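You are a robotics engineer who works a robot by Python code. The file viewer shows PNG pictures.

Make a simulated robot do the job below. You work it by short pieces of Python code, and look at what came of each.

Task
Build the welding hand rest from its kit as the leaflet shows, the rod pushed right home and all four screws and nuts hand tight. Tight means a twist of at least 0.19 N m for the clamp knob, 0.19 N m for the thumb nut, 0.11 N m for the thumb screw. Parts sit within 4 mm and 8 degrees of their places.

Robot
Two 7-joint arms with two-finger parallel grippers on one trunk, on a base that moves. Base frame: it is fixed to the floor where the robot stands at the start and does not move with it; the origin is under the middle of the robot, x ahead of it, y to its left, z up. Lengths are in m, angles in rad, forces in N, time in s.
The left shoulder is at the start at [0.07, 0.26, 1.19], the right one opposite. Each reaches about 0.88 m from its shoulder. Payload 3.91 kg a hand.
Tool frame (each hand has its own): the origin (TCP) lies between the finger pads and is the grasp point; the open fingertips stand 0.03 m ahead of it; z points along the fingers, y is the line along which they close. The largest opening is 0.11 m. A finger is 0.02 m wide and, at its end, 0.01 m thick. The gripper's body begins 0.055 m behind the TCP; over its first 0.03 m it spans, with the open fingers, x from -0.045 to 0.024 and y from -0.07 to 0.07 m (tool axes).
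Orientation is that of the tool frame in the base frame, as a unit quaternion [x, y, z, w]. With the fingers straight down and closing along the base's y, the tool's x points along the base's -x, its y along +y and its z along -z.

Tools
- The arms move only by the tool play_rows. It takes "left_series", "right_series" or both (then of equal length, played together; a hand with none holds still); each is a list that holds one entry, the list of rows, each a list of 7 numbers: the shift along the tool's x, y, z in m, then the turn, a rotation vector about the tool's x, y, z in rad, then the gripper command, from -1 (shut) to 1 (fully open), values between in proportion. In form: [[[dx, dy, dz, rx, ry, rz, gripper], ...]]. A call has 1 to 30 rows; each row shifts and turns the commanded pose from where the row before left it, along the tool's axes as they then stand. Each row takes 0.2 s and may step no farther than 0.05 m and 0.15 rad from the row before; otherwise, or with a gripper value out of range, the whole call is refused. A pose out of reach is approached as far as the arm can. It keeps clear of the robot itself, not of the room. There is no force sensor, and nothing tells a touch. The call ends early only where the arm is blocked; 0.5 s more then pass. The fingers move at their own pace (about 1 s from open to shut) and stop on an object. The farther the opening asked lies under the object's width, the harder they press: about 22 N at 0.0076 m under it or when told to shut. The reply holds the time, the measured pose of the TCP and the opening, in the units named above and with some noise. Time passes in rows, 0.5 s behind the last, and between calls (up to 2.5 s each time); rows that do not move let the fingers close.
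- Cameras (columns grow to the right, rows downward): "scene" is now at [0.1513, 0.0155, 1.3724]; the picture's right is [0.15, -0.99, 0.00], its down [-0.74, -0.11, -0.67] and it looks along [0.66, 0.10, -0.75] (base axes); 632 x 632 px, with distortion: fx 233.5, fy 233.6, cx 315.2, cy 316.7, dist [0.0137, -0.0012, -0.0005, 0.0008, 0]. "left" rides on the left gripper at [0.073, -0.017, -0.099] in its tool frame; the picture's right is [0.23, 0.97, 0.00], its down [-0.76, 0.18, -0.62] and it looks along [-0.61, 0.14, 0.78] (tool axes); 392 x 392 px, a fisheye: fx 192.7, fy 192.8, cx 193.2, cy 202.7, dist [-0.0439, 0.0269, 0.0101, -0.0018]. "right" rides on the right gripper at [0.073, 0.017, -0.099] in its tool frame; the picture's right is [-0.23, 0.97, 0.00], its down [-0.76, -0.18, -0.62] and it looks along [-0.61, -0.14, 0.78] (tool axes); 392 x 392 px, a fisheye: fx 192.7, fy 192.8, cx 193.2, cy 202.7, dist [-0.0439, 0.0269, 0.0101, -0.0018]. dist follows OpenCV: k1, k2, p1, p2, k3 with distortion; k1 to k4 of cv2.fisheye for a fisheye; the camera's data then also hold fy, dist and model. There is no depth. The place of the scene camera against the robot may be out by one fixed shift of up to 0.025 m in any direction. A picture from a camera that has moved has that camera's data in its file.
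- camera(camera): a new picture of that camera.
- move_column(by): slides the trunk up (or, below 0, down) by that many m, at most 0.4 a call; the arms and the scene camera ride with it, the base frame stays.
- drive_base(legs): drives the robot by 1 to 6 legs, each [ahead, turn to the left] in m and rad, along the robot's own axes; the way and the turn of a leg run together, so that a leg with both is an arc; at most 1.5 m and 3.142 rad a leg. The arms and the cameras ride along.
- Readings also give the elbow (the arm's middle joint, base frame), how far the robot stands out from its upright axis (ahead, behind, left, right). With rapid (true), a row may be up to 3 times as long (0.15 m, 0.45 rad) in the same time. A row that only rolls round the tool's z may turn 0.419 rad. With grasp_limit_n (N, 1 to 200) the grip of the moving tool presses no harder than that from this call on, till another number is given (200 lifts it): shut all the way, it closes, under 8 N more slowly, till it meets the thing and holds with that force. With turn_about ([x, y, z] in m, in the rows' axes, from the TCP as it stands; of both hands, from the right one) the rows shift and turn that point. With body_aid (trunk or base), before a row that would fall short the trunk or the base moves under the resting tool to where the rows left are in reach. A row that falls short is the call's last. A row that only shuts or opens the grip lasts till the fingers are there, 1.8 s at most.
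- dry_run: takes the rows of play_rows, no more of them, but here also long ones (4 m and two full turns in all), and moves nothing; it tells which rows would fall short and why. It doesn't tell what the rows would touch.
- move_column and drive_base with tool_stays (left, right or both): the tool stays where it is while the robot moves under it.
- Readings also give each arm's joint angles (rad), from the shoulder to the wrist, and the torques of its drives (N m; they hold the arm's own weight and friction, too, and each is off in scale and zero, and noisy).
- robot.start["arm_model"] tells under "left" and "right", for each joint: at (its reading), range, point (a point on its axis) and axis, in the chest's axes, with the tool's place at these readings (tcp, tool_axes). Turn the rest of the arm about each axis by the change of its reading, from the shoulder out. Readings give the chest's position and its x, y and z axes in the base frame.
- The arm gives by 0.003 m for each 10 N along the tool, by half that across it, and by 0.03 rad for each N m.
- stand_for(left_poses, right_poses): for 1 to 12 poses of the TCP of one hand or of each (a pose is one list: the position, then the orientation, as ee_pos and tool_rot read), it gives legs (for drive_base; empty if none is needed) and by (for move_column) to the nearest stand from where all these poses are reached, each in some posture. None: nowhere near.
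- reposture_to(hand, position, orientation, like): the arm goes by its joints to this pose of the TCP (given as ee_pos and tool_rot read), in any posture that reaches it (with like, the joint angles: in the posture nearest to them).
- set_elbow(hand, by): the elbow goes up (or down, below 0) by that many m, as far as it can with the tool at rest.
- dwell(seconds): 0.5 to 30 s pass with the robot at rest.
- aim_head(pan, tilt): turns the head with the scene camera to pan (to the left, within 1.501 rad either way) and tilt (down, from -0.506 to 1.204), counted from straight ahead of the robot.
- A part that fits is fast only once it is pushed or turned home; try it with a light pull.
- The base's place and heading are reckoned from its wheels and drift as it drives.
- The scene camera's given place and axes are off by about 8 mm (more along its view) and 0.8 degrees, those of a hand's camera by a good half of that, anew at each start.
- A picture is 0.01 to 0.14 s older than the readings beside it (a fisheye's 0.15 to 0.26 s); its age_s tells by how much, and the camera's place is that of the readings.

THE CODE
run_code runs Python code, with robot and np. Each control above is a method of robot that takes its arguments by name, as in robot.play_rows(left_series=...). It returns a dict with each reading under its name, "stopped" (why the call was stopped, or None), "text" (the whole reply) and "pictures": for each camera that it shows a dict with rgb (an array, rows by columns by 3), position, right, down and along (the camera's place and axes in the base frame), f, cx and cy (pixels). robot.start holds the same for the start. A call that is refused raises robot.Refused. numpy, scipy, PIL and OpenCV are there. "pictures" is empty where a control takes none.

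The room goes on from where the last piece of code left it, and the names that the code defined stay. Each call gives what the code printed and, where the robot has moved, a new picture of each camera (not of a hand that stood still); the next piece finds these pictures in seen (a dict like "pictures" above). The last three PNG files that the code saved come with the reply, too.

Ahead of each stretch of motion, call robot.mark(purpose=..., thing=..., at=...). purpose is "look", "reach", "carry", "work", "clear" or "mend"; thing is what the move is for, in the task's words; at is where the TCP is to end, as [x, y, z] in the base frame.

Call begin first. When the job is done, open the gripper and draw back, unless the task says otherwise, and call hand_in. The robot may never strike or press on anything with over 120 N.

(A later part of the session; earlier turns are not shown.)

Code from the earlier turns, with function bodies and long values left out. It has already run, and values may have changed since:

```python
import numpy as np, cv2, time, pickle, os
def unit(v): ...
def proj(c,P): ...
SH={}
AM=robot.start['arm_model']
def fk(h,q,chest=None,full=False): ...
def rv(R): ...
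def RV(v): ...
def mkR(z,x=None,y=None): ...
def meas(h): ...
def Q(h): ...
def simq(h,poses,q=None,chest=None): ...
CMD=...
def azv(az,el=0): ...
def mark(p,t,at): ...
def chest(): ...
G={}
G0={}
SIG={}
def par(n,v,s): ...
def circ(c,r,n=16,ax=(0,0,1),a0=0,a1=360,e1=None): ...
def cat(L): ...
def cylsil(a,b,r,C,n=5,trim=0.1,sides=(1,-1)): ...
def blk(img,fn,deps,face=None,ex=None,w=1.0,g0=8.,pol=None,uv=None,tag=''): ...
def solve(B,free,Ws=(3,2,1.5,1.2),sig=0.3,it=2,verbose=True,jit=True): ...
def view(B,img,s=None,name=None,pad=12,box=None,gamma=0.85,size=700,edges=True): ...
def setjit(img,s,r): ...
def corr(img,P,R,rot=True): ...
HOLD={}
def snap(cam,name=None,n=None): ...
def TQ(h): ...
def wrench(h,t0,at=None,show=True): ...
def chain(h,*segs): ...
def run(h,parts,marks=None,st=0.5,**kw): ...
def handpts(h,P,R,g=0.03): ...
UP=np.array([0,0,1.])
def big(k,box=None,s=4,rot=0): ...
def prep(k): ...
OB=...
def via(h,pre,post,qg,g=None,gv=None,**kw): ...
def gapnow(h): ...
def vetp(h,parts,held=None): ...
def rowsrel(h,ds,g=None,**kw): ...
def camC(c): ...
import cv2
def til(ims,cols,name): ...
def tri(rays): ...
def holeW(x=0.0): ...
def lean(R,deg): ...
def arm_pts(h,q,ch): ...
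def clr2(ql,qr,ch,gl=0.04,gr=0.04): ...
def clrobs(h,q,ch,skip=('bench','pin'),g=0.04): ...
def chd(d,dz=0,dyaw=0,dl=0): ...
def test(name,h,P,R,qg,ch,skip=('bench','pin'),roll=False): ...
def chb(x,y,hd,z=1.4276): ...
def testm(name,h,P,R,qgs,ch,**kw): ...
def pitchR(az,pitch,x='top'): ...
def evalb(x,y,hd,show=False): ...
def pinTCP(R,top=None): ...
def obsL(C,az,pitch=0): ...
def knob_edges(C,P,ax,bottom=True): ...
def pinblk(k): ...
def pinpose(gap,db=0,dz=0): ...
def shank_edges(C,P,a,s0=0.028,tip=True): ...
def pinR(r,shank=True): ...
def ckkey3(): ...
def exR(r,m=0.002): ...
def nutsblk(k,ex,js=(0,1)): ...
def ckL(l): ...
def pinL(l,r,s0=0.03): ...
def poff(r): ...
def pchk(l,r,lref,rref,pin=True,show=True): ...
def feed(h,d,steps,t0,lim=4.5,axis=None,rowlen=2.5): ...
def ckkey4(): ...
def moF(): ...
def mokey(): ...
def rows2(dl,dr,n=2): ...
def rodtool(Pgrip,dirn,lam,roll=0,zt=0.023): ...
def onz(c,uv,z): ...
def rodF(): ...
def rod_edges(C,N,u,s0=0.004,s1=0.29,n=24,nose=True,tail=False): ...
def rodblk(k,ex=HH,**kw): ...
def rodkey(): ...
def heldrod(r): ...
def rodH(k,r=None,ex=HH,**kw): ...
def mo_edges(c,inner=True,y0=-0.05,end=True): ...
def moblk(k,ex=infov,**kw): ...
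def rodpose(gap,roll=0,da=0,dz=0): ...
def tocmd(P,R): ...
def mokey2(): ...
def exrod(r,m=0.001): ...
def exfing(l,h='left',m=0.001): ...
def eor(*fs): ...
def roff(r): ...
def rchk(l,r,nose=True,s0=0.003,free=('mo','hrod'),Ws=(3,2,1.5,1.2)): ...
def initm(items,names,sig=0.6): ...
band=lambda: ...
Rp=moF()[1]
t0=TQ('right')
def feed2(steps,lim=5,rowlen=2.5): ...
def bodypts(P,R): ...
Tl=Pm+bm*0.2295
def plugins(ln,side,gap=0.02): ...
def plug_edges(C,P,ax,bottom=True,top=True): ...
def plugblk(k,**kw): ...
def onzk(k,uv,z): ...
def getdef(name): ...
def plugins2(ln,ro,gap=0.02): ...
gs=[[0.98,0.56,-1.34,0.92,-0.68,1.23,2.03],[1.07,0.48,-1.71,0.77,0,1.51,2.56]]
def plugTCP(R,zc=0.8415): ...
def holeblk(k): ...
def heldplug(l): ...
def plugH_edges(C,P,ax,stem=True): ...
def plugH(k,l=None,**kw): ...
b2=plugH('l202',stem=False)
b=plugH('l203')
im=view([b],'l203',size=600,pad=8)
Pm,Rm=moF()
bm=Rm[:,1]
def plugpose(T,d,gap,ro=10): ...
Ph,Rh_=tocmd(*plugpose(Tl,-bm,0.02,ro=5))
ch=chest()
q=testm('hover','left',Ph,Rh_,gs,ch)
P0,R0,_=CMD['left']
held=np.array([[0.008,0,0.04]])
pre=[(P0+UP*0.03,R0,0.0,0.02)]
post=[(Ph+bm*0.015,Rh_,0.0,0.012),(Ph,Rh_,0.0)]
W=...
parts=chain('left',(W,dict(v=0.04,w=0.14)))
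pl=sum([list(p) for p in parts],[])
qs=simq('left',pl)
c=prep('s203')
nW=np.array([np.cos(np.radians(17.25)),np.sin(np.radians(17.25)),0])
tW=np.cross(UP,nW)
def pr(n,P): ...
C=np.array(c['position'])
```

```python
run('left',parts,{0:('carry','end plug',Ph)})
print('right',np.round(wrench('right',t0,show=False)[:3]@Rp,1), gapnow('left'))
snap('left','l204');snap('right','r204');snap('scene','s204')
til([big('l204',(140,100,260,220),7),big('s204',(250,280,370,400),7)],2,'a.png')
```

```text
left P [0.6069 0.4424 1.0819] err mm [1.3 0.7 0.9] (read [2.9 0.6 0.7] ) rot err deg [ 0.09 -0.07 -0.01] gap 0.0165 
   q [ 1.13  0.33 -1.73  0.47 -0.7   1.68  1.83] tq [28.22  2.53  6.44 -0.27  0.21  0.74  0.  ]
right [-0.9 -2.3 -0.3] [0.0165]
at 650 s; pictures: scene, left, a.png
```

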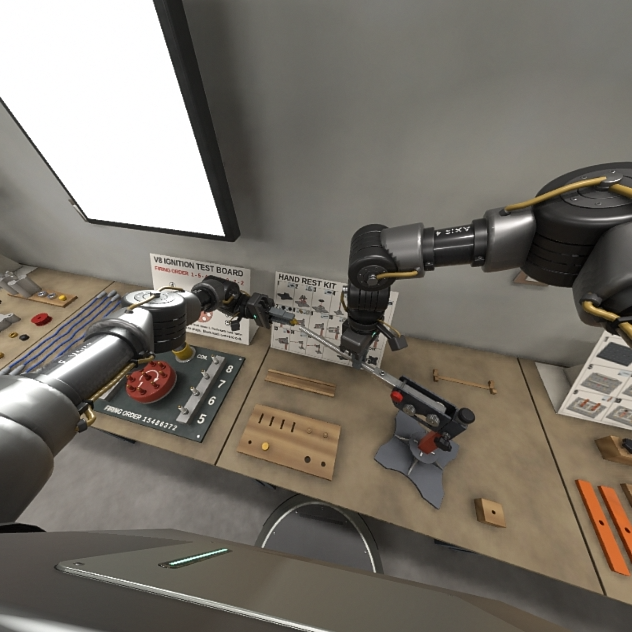

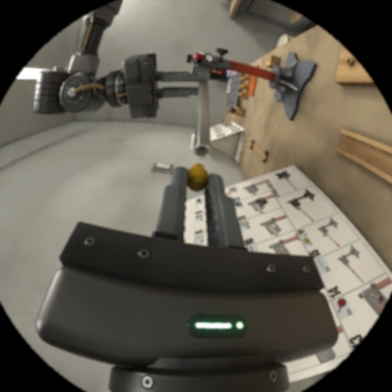

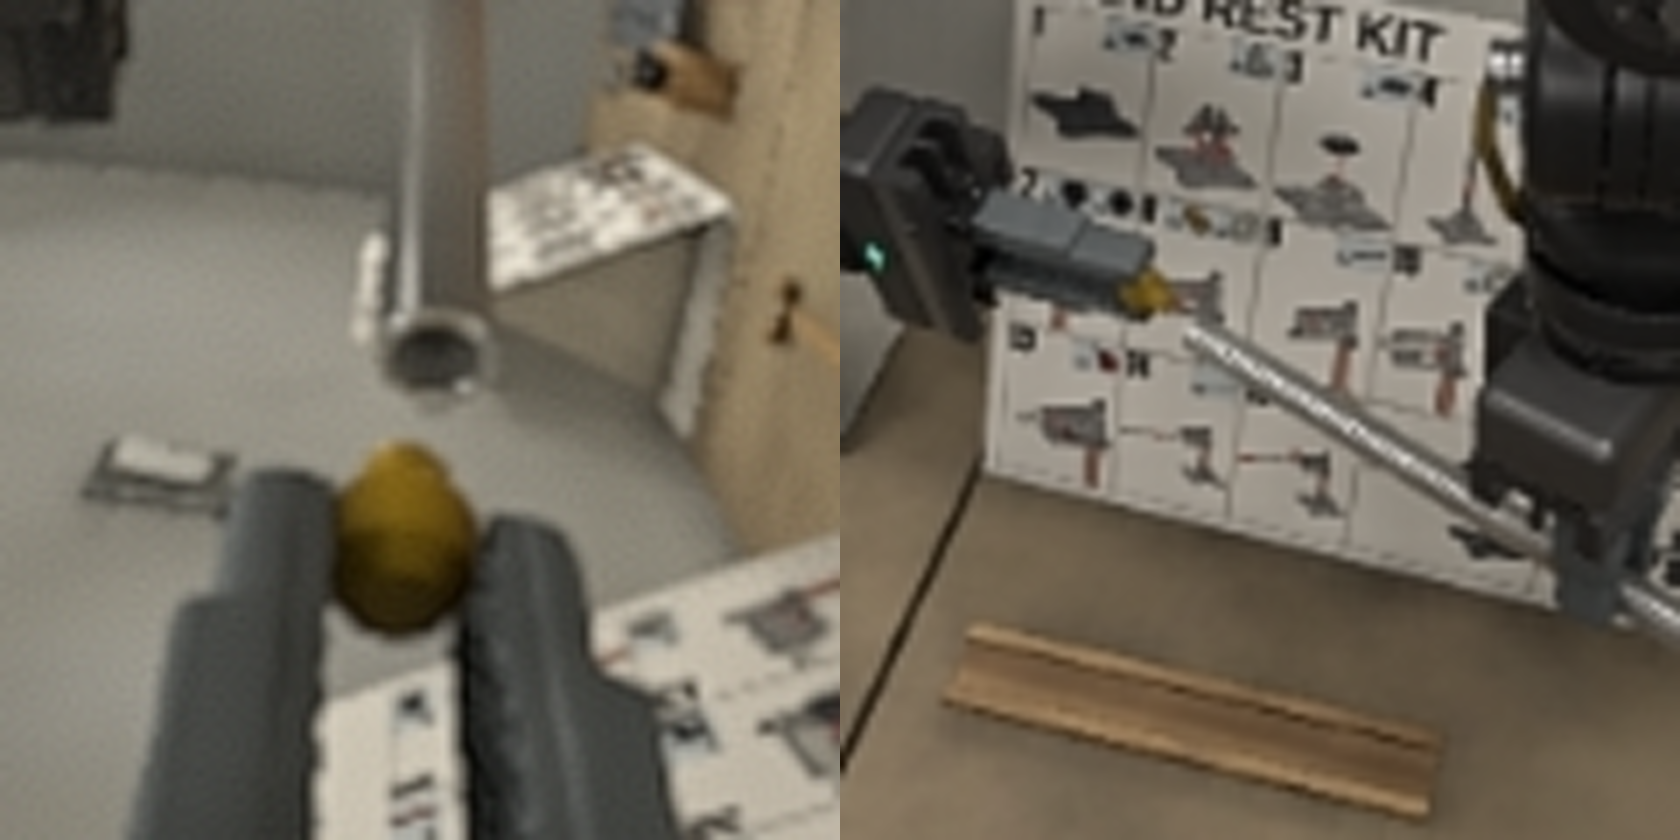

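```python
for n in ['standblk','mo_edges','HH','infov','seg','L']: print(getdef(n))
k='l204'; setjit(k,0.004,0.003); c=prep(k)
Pm,Rm=moF()
print('tail',proj(c,Tl[None]),'mouth',proj(c,mokey()), 'plug',proj(c,heldplug(k)[0][None]))
cs=prep('s204'); P_,ax_=heldplug(k); print(proj(cs,np.array([Tl,P_,P_-ax_*0.022,Pm])))
til([big('l204',(170,30,330,170),6),big('r204',None,2)],2,'a.png')
```

```text
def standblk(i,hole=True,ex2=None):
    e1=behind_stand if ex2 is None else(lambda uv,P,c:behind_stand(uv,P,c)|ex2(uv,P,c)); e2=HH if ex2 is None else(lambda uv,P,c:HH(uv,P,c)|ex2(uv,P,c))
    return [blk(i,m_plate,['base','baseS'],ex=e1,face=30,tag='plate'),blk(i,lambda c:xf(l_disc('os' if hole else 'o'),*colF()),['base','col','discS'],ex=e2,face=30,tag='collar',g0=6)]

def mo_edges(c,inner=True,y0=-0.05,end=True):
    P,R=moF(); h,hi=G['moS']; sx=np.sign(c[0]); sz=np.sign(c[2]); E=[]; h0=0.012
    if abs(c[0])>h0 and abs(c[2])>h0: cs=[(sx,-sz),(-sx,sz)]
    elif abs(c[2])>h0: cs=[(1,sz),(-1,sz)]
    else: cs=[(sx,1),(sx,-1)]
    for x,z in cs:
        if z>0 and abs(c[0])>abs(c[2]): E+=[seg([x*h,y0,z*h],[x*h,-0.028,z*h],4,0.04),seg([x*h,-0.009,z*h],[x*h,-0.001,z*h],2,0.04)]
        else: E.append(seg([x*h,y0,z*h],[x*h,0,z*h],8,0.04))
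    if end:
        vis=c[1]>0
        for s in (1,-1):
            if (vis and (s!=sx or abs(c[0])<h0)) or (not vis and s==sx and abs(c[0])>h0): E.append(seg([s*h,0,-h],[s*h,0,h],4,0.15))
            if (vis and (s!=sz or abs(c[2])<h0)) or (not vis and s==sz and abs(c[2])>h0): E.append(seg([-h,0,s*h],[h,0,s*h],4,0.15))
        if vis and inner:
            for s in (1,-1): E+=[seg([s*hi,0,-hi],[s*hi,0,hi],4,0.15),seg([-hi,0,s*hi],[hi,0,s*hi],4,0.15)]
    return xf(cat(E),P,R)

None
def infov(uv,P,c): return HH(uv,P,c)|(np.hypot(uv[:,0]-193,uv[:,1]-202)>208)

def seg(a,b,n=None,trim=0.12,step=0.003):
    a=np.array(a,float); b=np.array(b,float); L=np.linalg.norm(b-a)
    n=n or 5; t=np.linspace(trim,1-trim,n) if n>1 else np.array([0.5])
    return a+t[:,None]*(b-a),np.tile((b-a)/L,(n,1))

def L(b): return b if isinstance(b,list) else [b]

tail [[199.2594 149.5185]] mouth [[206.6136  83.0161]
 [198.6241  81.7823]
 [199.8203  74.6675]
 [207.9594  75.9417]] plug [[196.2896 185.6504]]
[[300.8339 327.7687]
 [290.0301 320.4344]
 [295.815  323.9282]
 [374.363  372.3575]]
at 650 s; pictures: a.png
```

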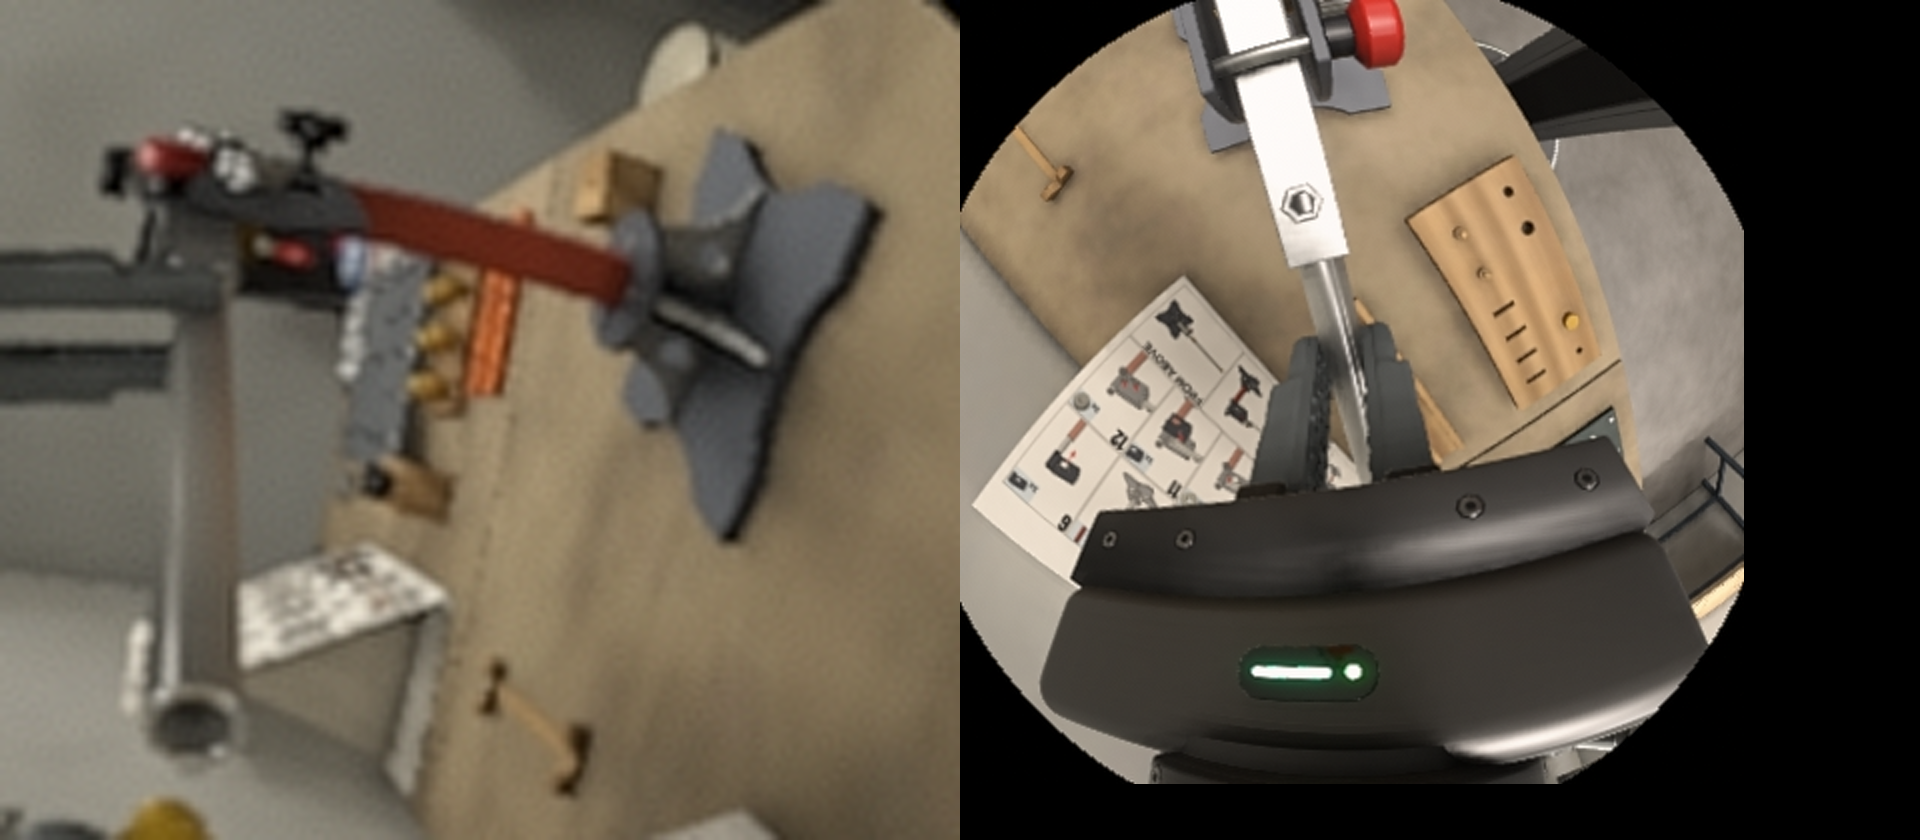

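```python
par('tail',np.r_[Tl,0,0],np.array([0.006,0.003,0.006,0.02,0.02])); par('bore',np.array([0.0055]),np.array([0.001]))
RT1=Rm.copy()
def tailF():
    x=G['tail']; u=unit(RT1[:,1]+x[3]*RT1[:,0]+x[4]*RT1[:,2]); return x[:3].copy(),u   # u points out of the tail
def tail_edges(C,s1=0.17,ring=True,n=14):
    T,u=tailF(); r=G['rodS'][0]; E=[cylsil(T-u*s1,T-u*0.003,r,C,n=n,trim=0.0)]
    d=C-T; e1=unit(d-u*(d@u))
    if ring: E+=[circ(T,G['bore'][0],12,u,0,360,e1),circ(T,r,6,u,-70,70,e1)]
    else: E+=[circ(T,r,3,u,140,220,e1)] if d@u>0 else [circ(T,r,3,u,-40,40,e1)]
    return cat(E)
def explug(l,m=0.0007):
    def ex(uv,P,c):
        T,ax=heldplug(l); C=camC(c); out=np.zeros(len(P),bool); r,h,_,_=G['plS']
        for i,p in enumerate(P):
            X=C+(p-C)*np.linspace(0.5,1.0,300)[:,None]; s=(T-X)@ax; d=np.linalg.norm(X-T+np.outer(s,ax),axis=1)
            out[i]=np.any(((s>-m)&(s<h+m)&(d<r+m))|((s>0)&(s<h+G['plT'][1]+m)&(d<0.0052+m)))
        return out|exfing(l)(uv,P,c)
    return ex
def tailblk(k,l=None,**kw):
    return blk(k,lambda c:tail_edges(c['_C'],**kw),['tail','bore'],ex=explug(l) if l else None,tag='tail',g0=4.0)
k='l204'
G['j_'+k][:]=0; G0['j_'+k][:]=0; setjit(k,0.0001,0.003)
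bp=plugH(k); solve([bp,b],['hplug'],Ws=(1.5,1.0),jit=False)
initm([(k,lambda:np.array([tailF()[0],tailF()[0]-tailF()[1]*0.15]),[(202.1,150.6),(203.3,93)])],['tail'],sig=0.5)
bt=tailblk(k,k); solve([bt],['tail','bore'],Ws=(1.5,1.2,1.0),jit=False)
setjit('s204',0.006,0.003)
bs=tailblk('s204',ring=False,s1=0.15); bps=blk('s204',lambda c:plugH_edges(c['_C'],*heldplug('l204')),['hplug'],ex=exfing('l204',m=0.0003),tag='plugH',g0=4.)
til([view([bt,bp],k,box=(180,130,225,195),size=800),view([bs,bps],'s204',box=(280,310,325,350),size=800)],2,'a.png')
```

```text
hplug      [  1.45  -0.06  19.69  -3.3  -10.21   0.95] +- [ 0.27  0.17  0.48 12.55  8.04 29.  ]
  l204 plugH 24/32 0.54
  l203 plugH 24/32 0.39
init res px [-0.  -0.   0.1  0. ]
tail       [ 597.25  382.17 1079.81    1.81  -10.05] +- [ 0.96  1.6   0.16 12.41  2.41]
bore       [5.33] +- [0.13]
  l204 tail 41/46 0.37
at 650 s; pictures: a.png
```

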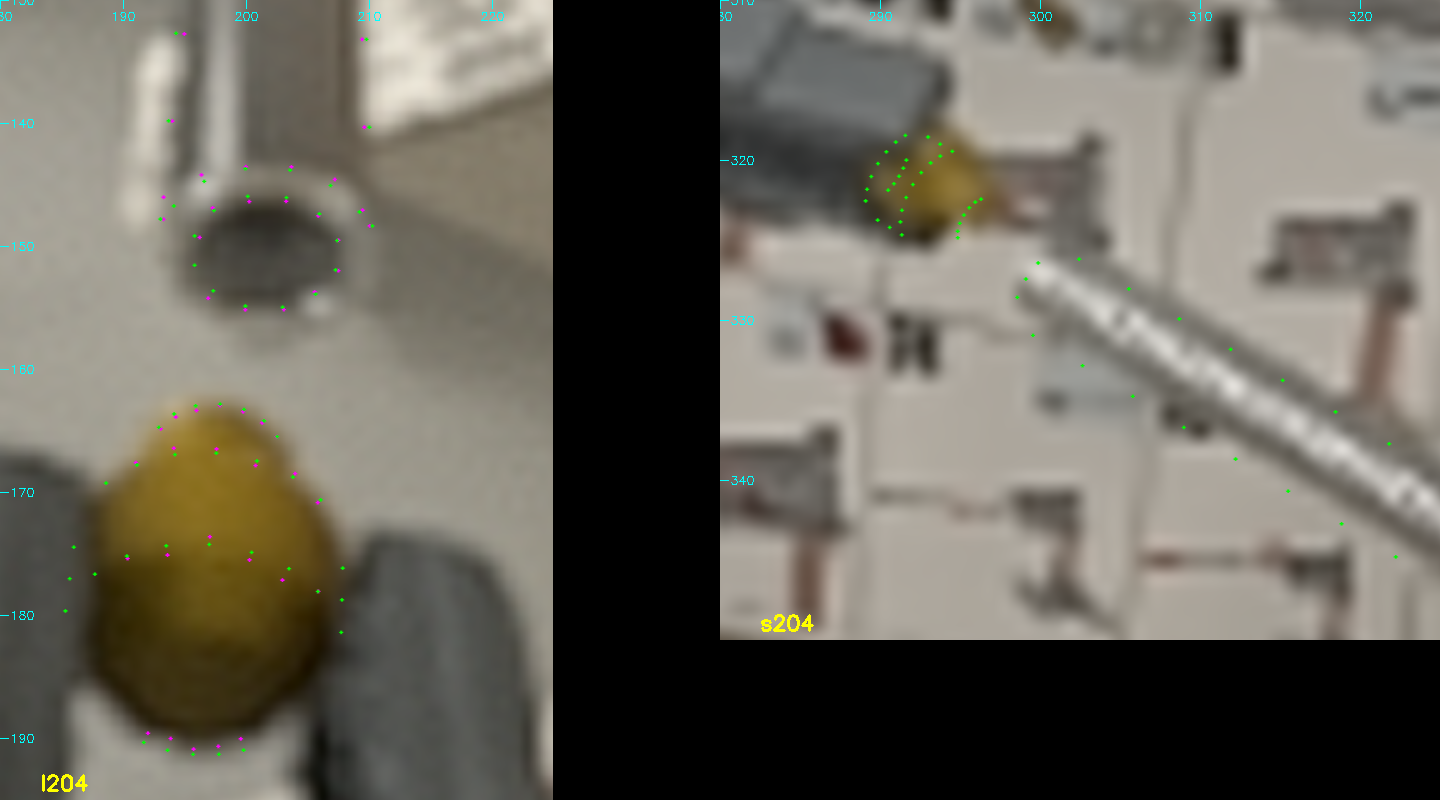

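```python
def plugS_edges(C,P,ax):
    r,h,rt,hc=G['plS']; rs,Ls=G['plT']; d=C-P; e1=unit(d-ax*(d@ax))
    return cat([cylsil(P-ax*h,P-ax*hc,r,C,3,0.2),cylsil(P-ax*(h+Ls*0.8),P-ax*(h+0.004),0.005,C,2,0.1),circ(P-ax*(h+Ls),rs,3,ax,140,220,e1)])
def yellow(k,box):
    im=np.array(SH[k]['rgb'],float)[box[1]:box[3],box[0]:box[2]]; y=(im[...,0]+im[...,1])/2-im[...,2]
    return y
def rplug(k,l,box,ss=6):
    # rendered share of visible plug in each pixel
    c=prep(k); T,ax=heldplug(l); r,h,rt,hc=G['plS']; rs,Ls=G['plT']; e1=unit(np.cross(ax,UP)); e2=np.cross(ax,e1)
    pts=[]
    for s in np.linspace(0,h+Ls,60):
        rr=rt+(r-rt)*s/hc if s<hc else (r if s<=h else (0.0052 if s<h+Ls-0.001 else rs))
        for q in (np.linspace(0.1,1,8) if (s==0 or abs(s-h)<0.0004 or s>h+Ls-1e-5) else [1]):
            th=np.linspace(0,2*np.pi,90)[:,None]; pts.append(T-ax*s+q*rr*(np.cos(th)*e1+np.sin(th)*e2))
    P=np.vstack(pts); uv=proj(c,P); vis=~exfing(l,m=0)(uv,P,c); uv=uv[vis]
    m=np.zeros(((box[3]-box[1])*ss,(box[2]-box[0])*ss),np.uint8)
    for u in uv: cv2.circle(m,tuple(np.round((u-box[:2]+0.5)*ss-0.5).astype(int)),1,255,-1)
    return cv2.resize(m,None,fx=1/ss,fy=1/ss,interpolation=cv2.INTER_AREA)/255.
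def cen(w,box):
    yy,xx=np.mgrid[:w.shape[0],:w.shape[1]]; return np.array([(w*xx).sum()/w.sum()+box[0],(w*yy).sum()/w.sum()+box[1]])
G['j_s204'][:]=0
initm([('s204',lambda:np.array([tailF()[0]-tailF()[1]*0.05]),proj(prep('s204'),np.array([tailF()[0]-tailF()[1]*0.05]))+[0.6,-0.6])],['j_s204'])
solve([bs],[],Ws=(1.2,1.0,0.8))
box=np.array([285,314,300,329]); y=yellow('s204',box); w=np.clip(y-25,0,None); m=rplug('s204','l204',box)
print('seen',cen(w,box),'model',cen(m,box))
T,u=tailF(); c=prep('s204')
for n,d in (('a',Rm[:,0]),('b',Rm[:,1]),('z',UP)): print(n,(proj(c,np.array([T+d*0.001]))-proj(c,np.array([T])))[0])
til([view([bs,bps],'s204',box=(280,310,325,350),size=800),cv2.resize(np.dstack([np.clip(w*4,0,255),m*255,0*m]).astype(np.uint8),None,fx=40,fy=40,interpolation=cv2.INTER_NEAREST)],2,'a.png')
```

```text
init res px [-0.  0.]
  s204 tail 30/31 0.16
seen [293.9699 321.4762] model [293.7423 321.7477]
a [ 0.2275 -0.2234]
b [-0.2718 -0.1654]
z [-0.0192 -0.2222]
at 650 s; pictures: a.png
```

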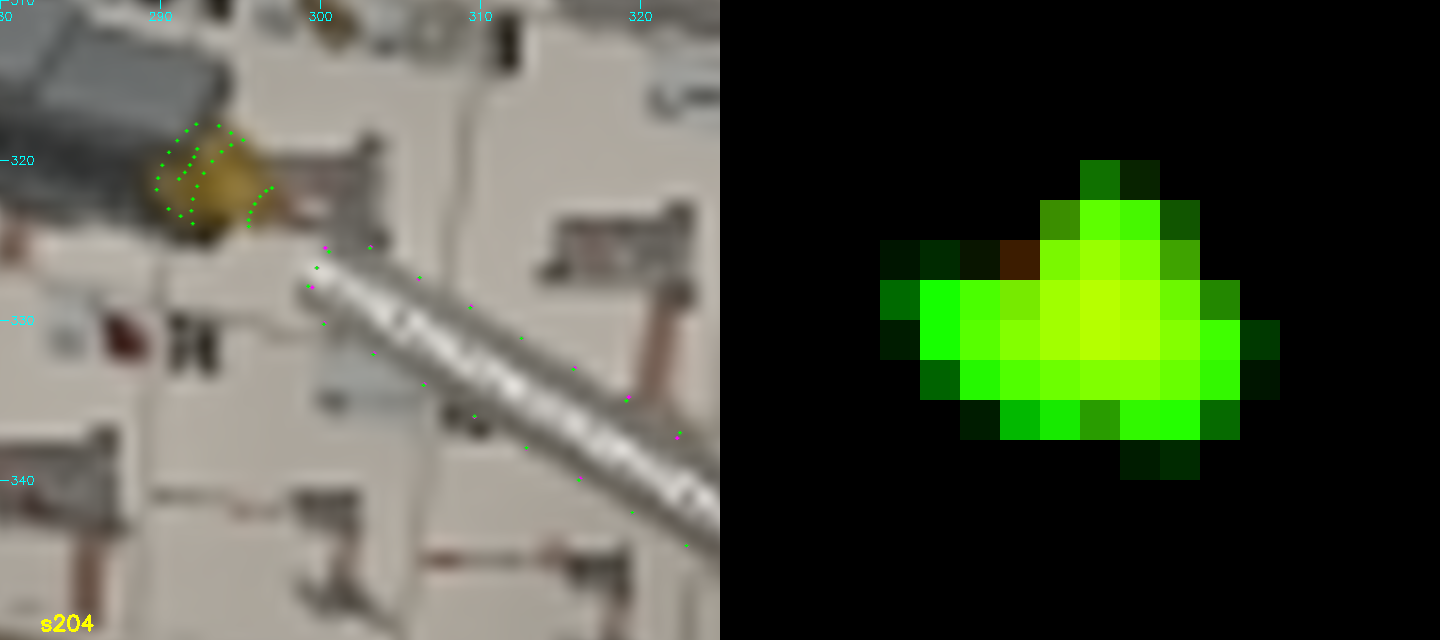

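```python
c=prep('l204'); los=unit(tailF()[0]-c['_C']); print(los@Rm)
G['tail'][:3]-=los*0.0008; G0['tail']=G['tail'].copy(); SIG['tail']=np.array([0.0015,0.0015,0.0015,0.01,0.003])
def prel(l):
    T,u=tailF(); P,ax=heldplug(l); tip=P-ax*(G['plS'][1]+G['plT'][1]); F=np.array([unit(np.cross(u,UP)),u,np.cross(unit(np.cross(u,UP)),u)]).T
    print(l,'tip-tail (a,b,z) mm',np.round((tip-T)@F*1000,1),'axis deg',np.round(np.degrees((ax@F)[[0,2]]),1)); return (tip-T)@F
prel('l204')
T,u=tailF()
Pd,Rd=plugpose(T,-u,0.004,ro=5); Pc,Rc=corr('l204',Pd,Rd)
print((Pc-CMD['left'][0])@Rm*1000,np.degrees(rv(Rc@CMD['left'][1].T)))
parts=chain('left',([(Pc,Rc,0.0)],dict(v=0.008,w=0.03)))
if vetp('left',parts):
    run('left',parts,{0:('carry','end plug',Pc)})
    tl0=TQ('left')
    snap('left','l205');snap('scene','s205');snap('right','r205')
    k='l205'; setjit(k,0.001,0.002); bp2=plugH(k); bt2=tailblk(k,k)
    initm([(k,lambda:np.array([tailF()[0]]),proj(prep(k),np.array([tailF()[0]])))],['j_'+k])
    til([view([bt2,bp2],k,box=(180,135,225,200),size=800),big('s205',(280,310,325,350),18)],2,'a.png')
```

```text
[ 0.6105 -0.7882 -0.0784]
l204 tip-tail (a,b,z) mm [ 3.7 18.   2.5] axis deg [-0.6  1.1]
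[ -3.3039 -14.0264  -3.1136] [-1.1366  0.0664 -0.6258]
2 rows dry ok | end [ 1.12  0.34 -1.69  0.54 -0.77  1.63  1.78] min margin 0.36 clr [0.02 0.02]
left P [0.6021 0.4277 1.0803] err mm [ 1.2 -0.4  2.4] (read [ 1.7 -2.3  0.5] ) rot err deg [0.04 0.07 0.1 ] gap 0.0165 
   q [ 1.12  0.34 -1.7   0.54 -0.76  1.63  1.78] tq [27.73  1.87  6.78  0.32  0.22  0.81 -0.03]
init res px [0. 0.]
at 651 s; pictures: scene, left, a.png
```

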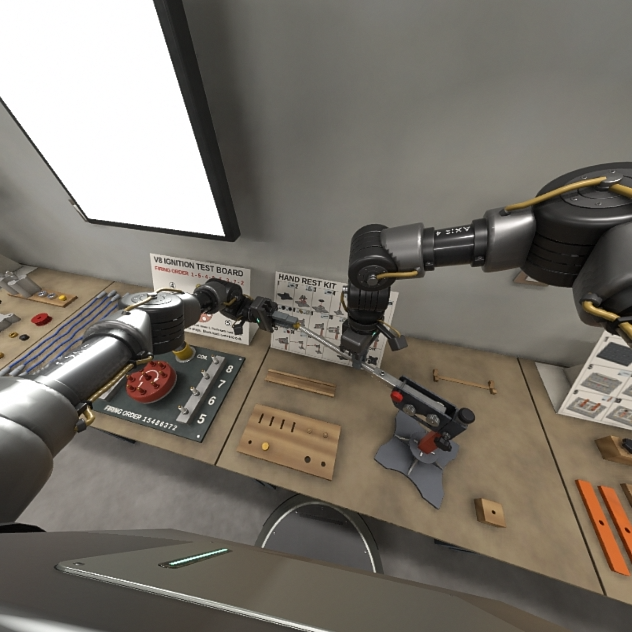

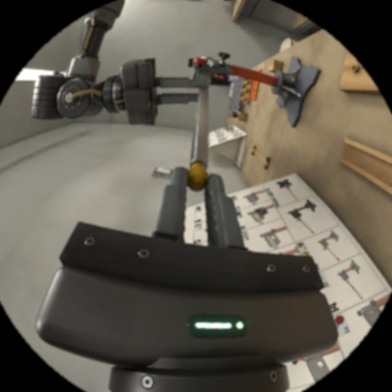

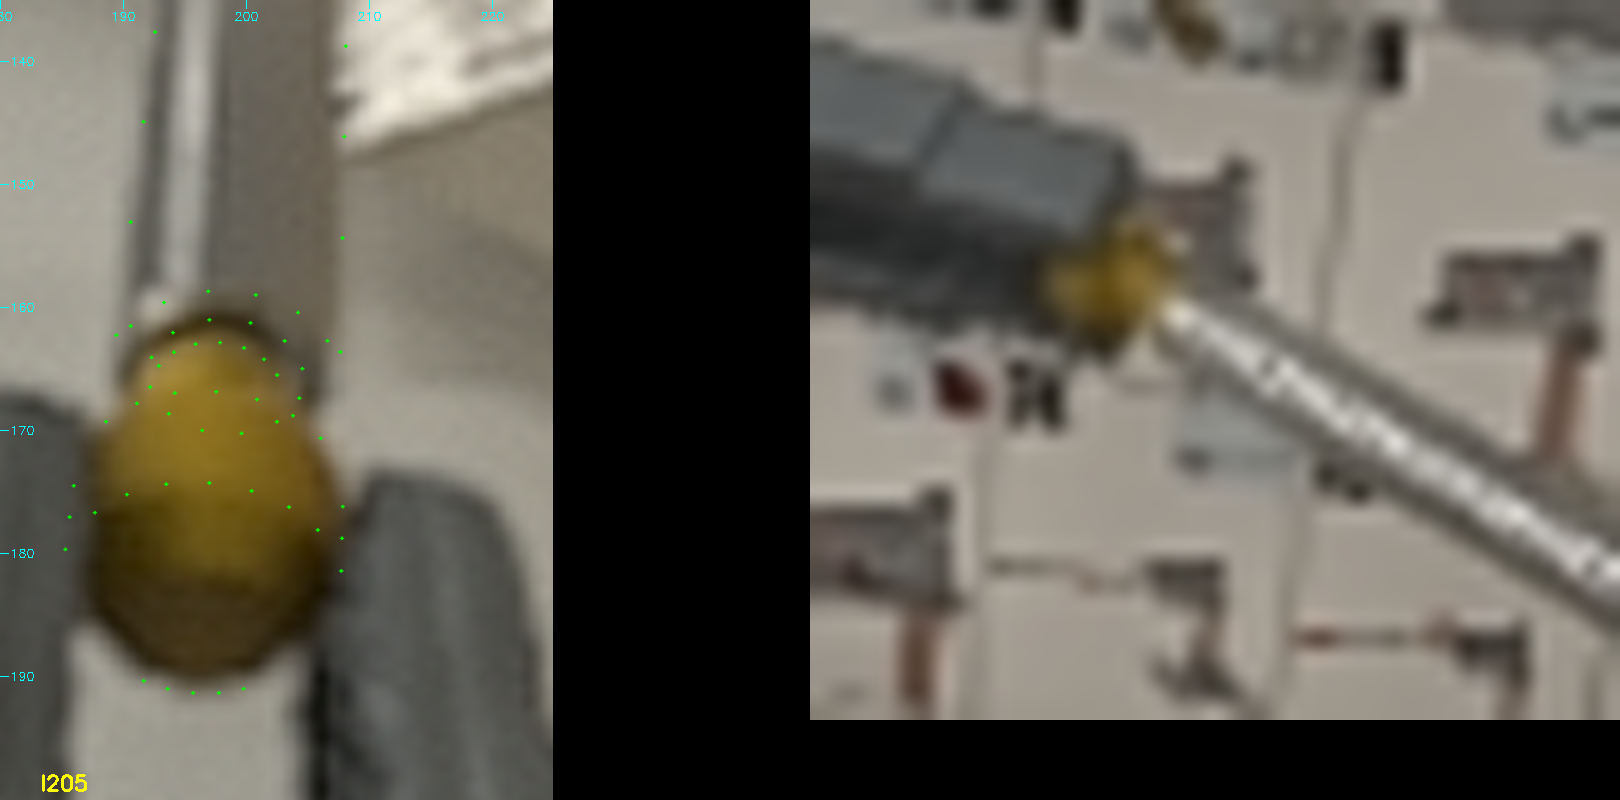

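```python
k='l205'
solve([bt,bt2,bp2,bp],['tail','hplug'],Ws=(1.5,1.2,1.0),verbose=2); print(np.round(G['j_l205']*1000,2))
prel('l204'); prel('l205')
setjit('s205',0.003,0.003); G['j_s205']=G['j_s204'].copy(); G0['j_s205']=G['j_s204'].copy()
bs2=tailblk('s205',ring=False,s1=0.15); bs2['fn']=lambda c:cylsil(tailF()[0]-tailF()[1]*0.15,tailF()[0]-tailF()[1]*0.01,G['rodS'][0],c['_C'],n=14,trim=0)
solve([bs2],[],Ws=(1.2,1.0,0.8))
box=np.array([288,316,303,331]); y=yellow('s205',box); w=np.clip(y-25,0,None); m=rplug('s205','l205',box)
print('seen',cen(w,box),'model',cen(m,box))
til([view([bt2,bp2],k,box=(180,145,220,200),size=800),view([bt,bp],'l204',box=(180,140,220,195),size=800)],2,'a.png')
```

```text
tail       [ 596.73  382.96 1079.99    4.13  -10.86] +- [0.67 0.94 0.4  7.24 1.81]
hplug      [ 0.96 -0.1  20.5  18.19 24.23 -5.24] +- [ 0.27  0.17  0.48 13.6   9.4  28.91]
  l204 tail 44/46 0.38 | plugH 22/32 0.60
  l205 tail 35/46 0.52 | plugH 24/32 0.46
[ 0.12  0.29 -0.21  0.56  0.02  0.22]
l204 tip-tail (a,b,z) mm [ 3.6 17.3  2.9] axis deg [1.3 0.1]
l205 tip-tail (a,b,z) mm [-0.3  1.6  0.7] axis deg [ 2. -1.]
  s205 tail 27/28 0.21
seen [296.803  325.1774] model [297.5022 325.3973]
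at 651 s; pictures: a.png
```

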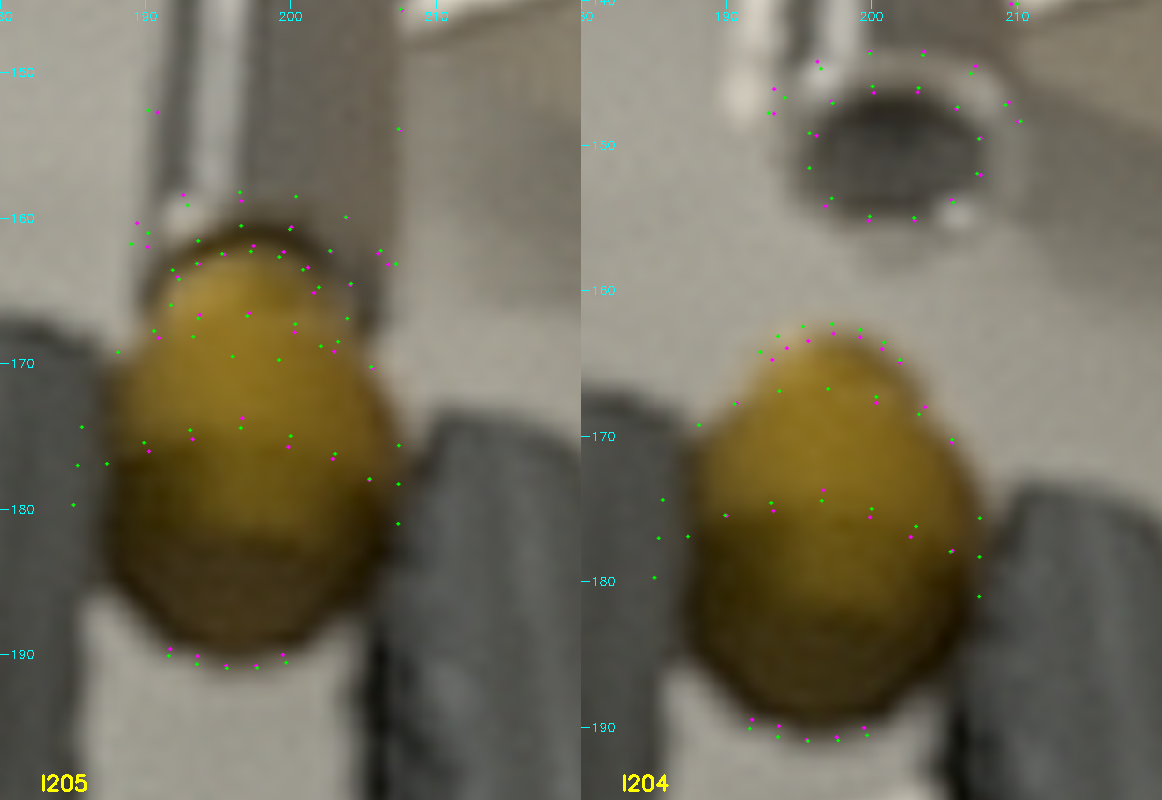

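```python
print(getdef('rows2'))
def both():
    wl=wrench('left',tl0,show=False)[:3]@Rp; wr=wrench('right',t0,show=False)[:3]@Rp
    Pl=(meas('left')[0]-PL0)@Rp*1000
    print('  left',np.round(wl,1),'right',np.round(wr,1),'net b %.1f'%(wl[1]+wr[1]),'cmd',np.round((CMD['left'][0]-CL0)@Rp*1000,1),'meas',np.round(Pl,1)); return wl,wr
CL0=CMD['left'][0].copy(); PL0=fk('left',Q('left'),chest())[0]*0+meas('left')[0]
both()
mark('work','end plug',CL0-Rp[:,1]*0.014)
for d in ((0,-2.5,-0.7),(0,-2.5,0),(0,-2.5,0)):
    rowsrel('left',[d]); wl,wr=both()
    if wl[1]<-6 or abs(wl[0])>5 or abs(wl[2])>5: break
snap('left','l206');snap('scene','s206')
til([big('l206',(175,140,225,200),13),big('s206',(280,310,325,350),18)],2,'a.png')
```

```text
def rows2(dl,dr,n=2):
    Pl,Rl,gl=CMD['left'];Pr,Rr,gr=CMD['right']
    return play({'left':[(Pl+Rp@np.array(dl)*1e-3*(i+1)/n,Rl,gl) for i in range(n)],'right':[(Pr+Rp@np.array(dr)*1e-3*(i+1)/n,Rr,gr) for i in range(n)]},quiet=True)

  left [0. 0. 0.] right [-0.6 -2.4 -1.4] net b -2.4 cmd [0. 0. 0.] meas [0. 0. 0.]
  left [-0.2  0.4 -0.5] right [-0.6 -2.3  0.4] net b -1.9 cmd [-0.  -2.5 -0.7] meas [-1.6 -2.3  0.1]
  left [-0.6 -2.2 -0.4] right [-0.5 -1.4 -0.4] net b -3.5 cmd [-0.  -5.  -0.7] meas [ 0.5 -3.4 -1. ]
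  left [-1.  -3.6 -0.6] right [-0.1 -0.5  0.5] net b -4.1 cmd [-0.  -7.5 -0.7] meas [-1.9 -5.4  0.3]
at 653 s; pictures: scene, left, a.png
```

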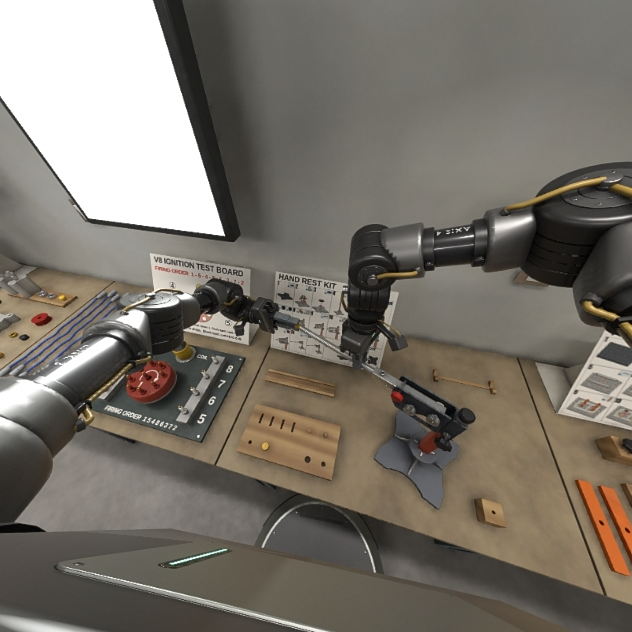

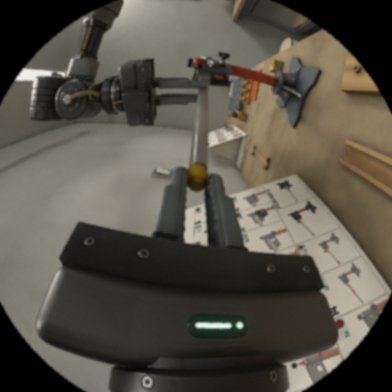

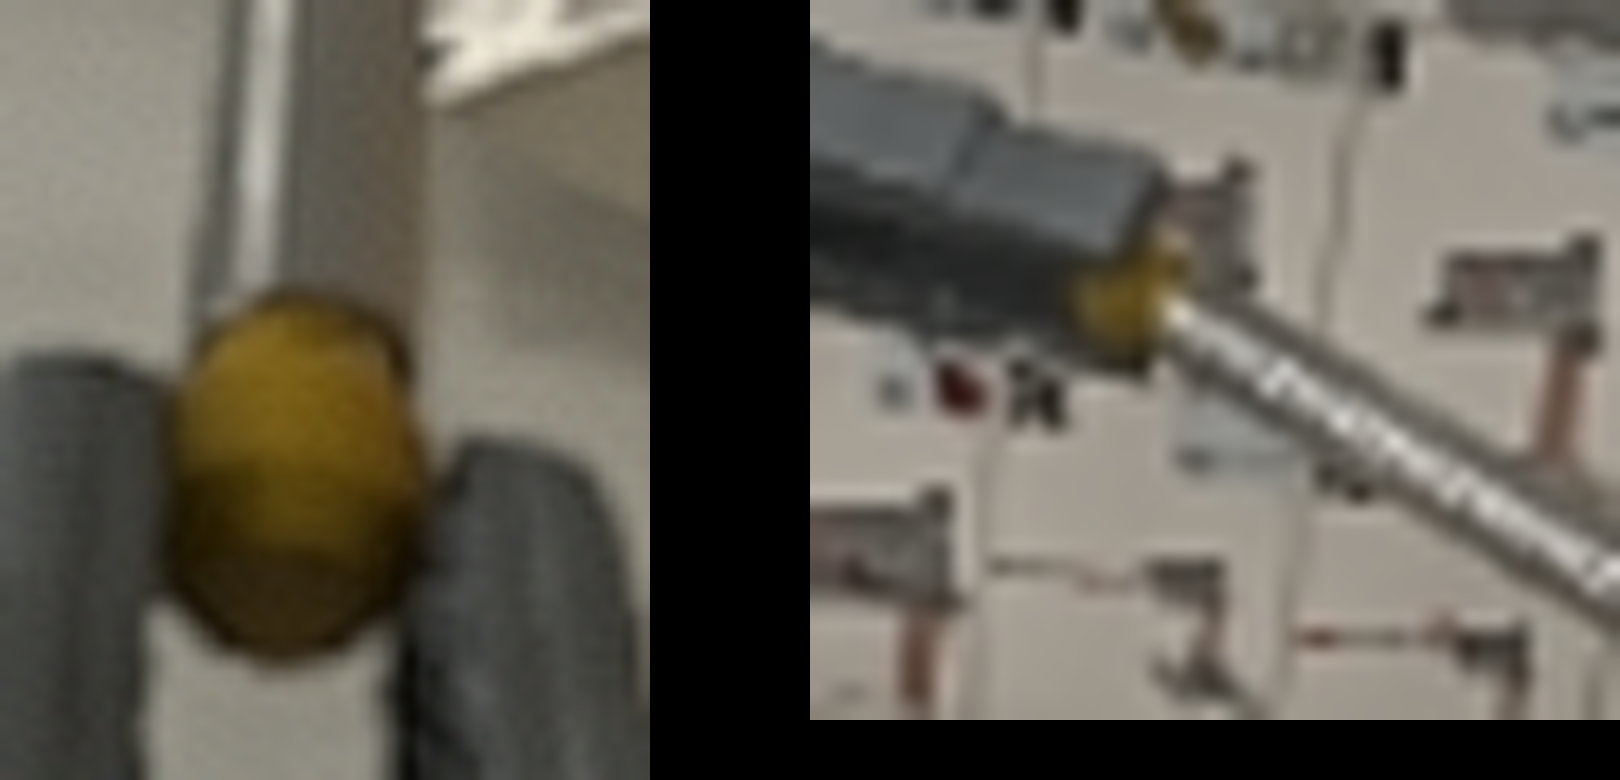

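```python
for i in range(6):
    dr=0.0 if wl[1]+wr[1]>-5 else min(0.8,(-4-(wl[1]+wr[1]))*0.2)
    rows2((0,-2.0,0),(0,dr,0),n=1); wl,wr=both()
    if wl[1]<-13 or abs(wl[0])>6 or abs(wl[2])>6 or wl[1]+wr[1]<-8: break
snap('left','l207');snap('scene','s207');snap('right','r207')
til([big('l207',(175,140,225,200),13),big('s207',(280,310,325,350),18)],2,'a.png')
```

```text
left [-0.5 -4.2 -0.3] right [-0.8 -1.1  2.1] net b -5.2 cmd [ 0.  -9.5 -0.7] meas [-2.4 -5.9 -0.2]
  left [-1.2 -5.8 -0.6] right [ 0.3  0.9 -0.5] net b -4.9 cmd [  0.  -11.5  -0.7] meas [-1.4 -6.5  0.1]
  left [-0.7 -7.7  0.5] right [ 0.7  3.1 -1.5] net b -4.6 cmd [  0.  -13.5  -0.7] meas [-1.5 -8.6  0.5]
  left [-1.  -7.2  0.1] right [ 0.2  2.1 -1.9] net b -5.1 cmd [  0.  -15.5  -0.7] meas [ -2.2 -10.9  -0.4]
  left [-1.1 -9.3  0.8] right [ 0.1  3.1 -1.5] net b -6.2 cmd [  0.  -17.5  -0.7] meas [ -1.1 -11.7   1.4]
  left [ -0.9 -12.5   0.8] right [0.1 6.4 0.1] net b -6.1 cmd [  0.  -19.5  -0.7] meas [ -1.5 -12.1   1.8]
at 657 s; pictures: scene, left, a.png
```

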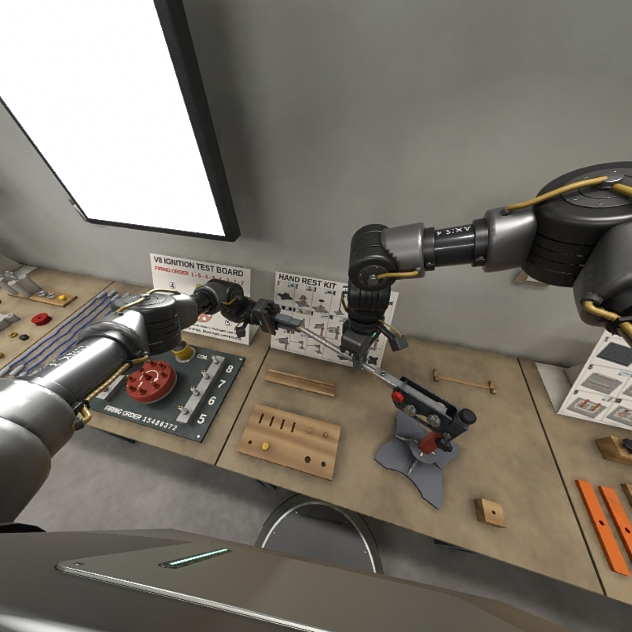

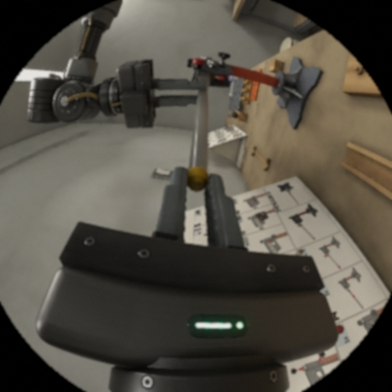

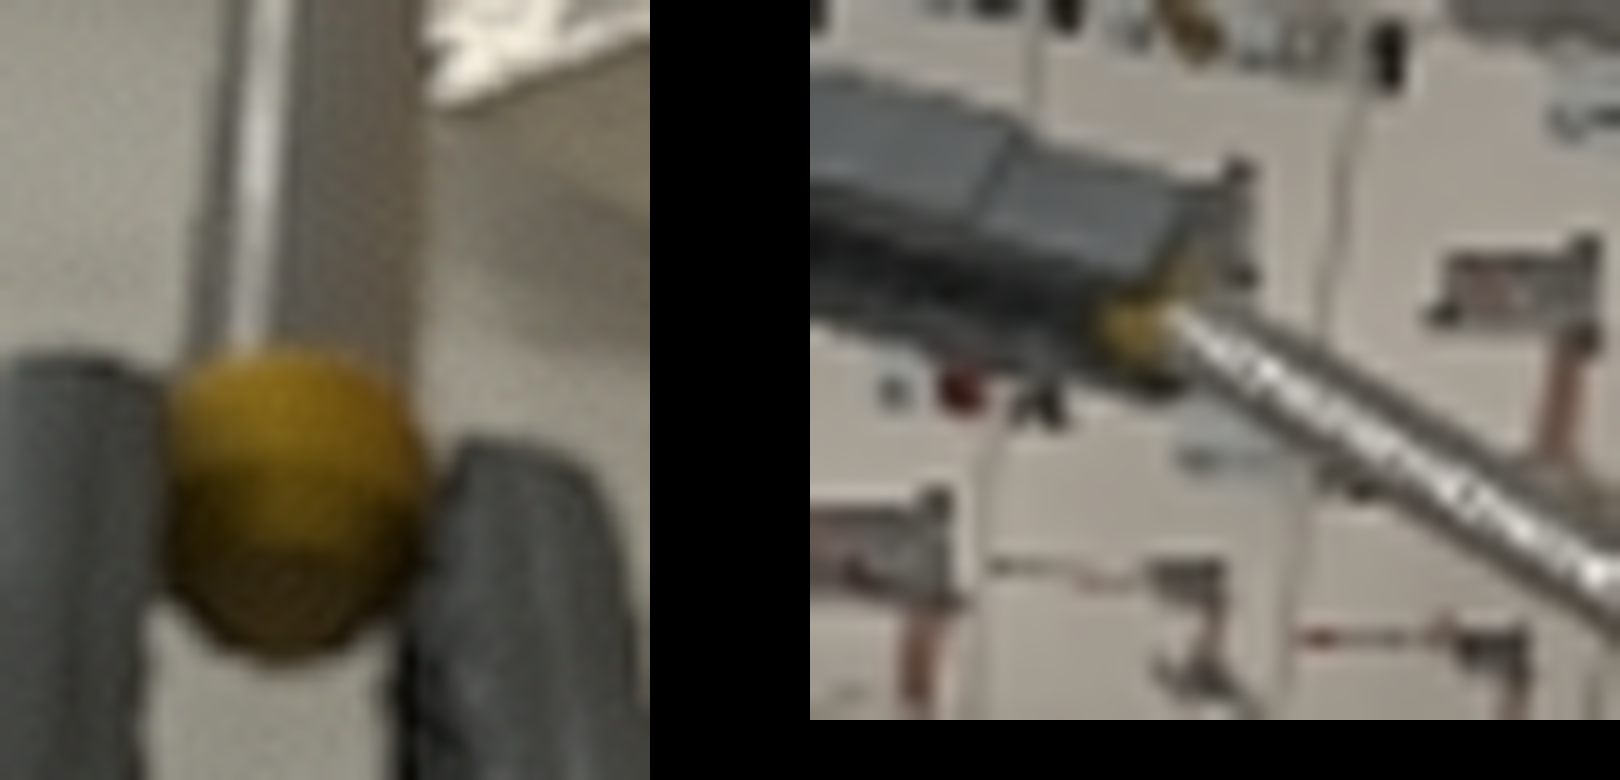

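```python
rows2((0,-2.0,0),(0,0.7,0),n=1); wl,wr=both()
snap('left','l208');snap('scene','s208');snap('right','r208')
def shift(k1,k2,box):
    a=cv2.cvtColor(np.float32(SH[k1]['rgb']),cv2.COLOR_RGB2GRAY); b=cv2.cvtColor(np.float32(SH[k2]['rgb']),cv2.COLOR_RGB2GRAY)
    x0,y0,x1,y1=box; M=np.eye(2,3,dtype=np.float32); M[0,2]=x0; M[1,2]=y0
    cc,M=cv2.findTransformECC(a[y0:y1,x0:x1],b,M,cv2.MOTION_TRANSLATION,(3,100,1e-5),None,1); return np.round([M[0,2]-x0,M[1,2]-y0,cc],2)
for k1,k2 in (('l205','l206'),('l206','l207'),('l207','l208')): print(k1,k2,'right hand',shift(k1,k2,(120,60,190,125)),'plug',shift(k1,k2,(188,172,206,192)))
for k1,k2 in (('r204','r207'),('r207','r208')): print(k1,k2,'boss',shift(k1,k2,(150,85,195,135)))
til([big('l208',(175,140,225,200),13),big('s208',(280,310,325,350),18)],2,'a.png')
```

```text
left [ -0.3 -15.2   1.1] right [ 0.8 10.2 -2.3] net b -4.9 cmd [  0.  -21.5  -0.7] meas [ -2.8 -13.5   0.8]
l205 l206 right hand [-1.19  0.66  0.99] plug [ 0.01 -0.05  1.  ]
l206 l207 right hand [-1.18  1.38  0.99] plug [-0.    0.02  1.  ]
l207 l208 right hand [-0.21  0.02  1.  ] plug [ 0.01 -0.02  1.  ]
r204 r207 boss [-0.53  0.11  0.98]
r207 r208 boss [-0.18 -0.14  0.99]
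at 657 s; pictures: scene, a.png
```

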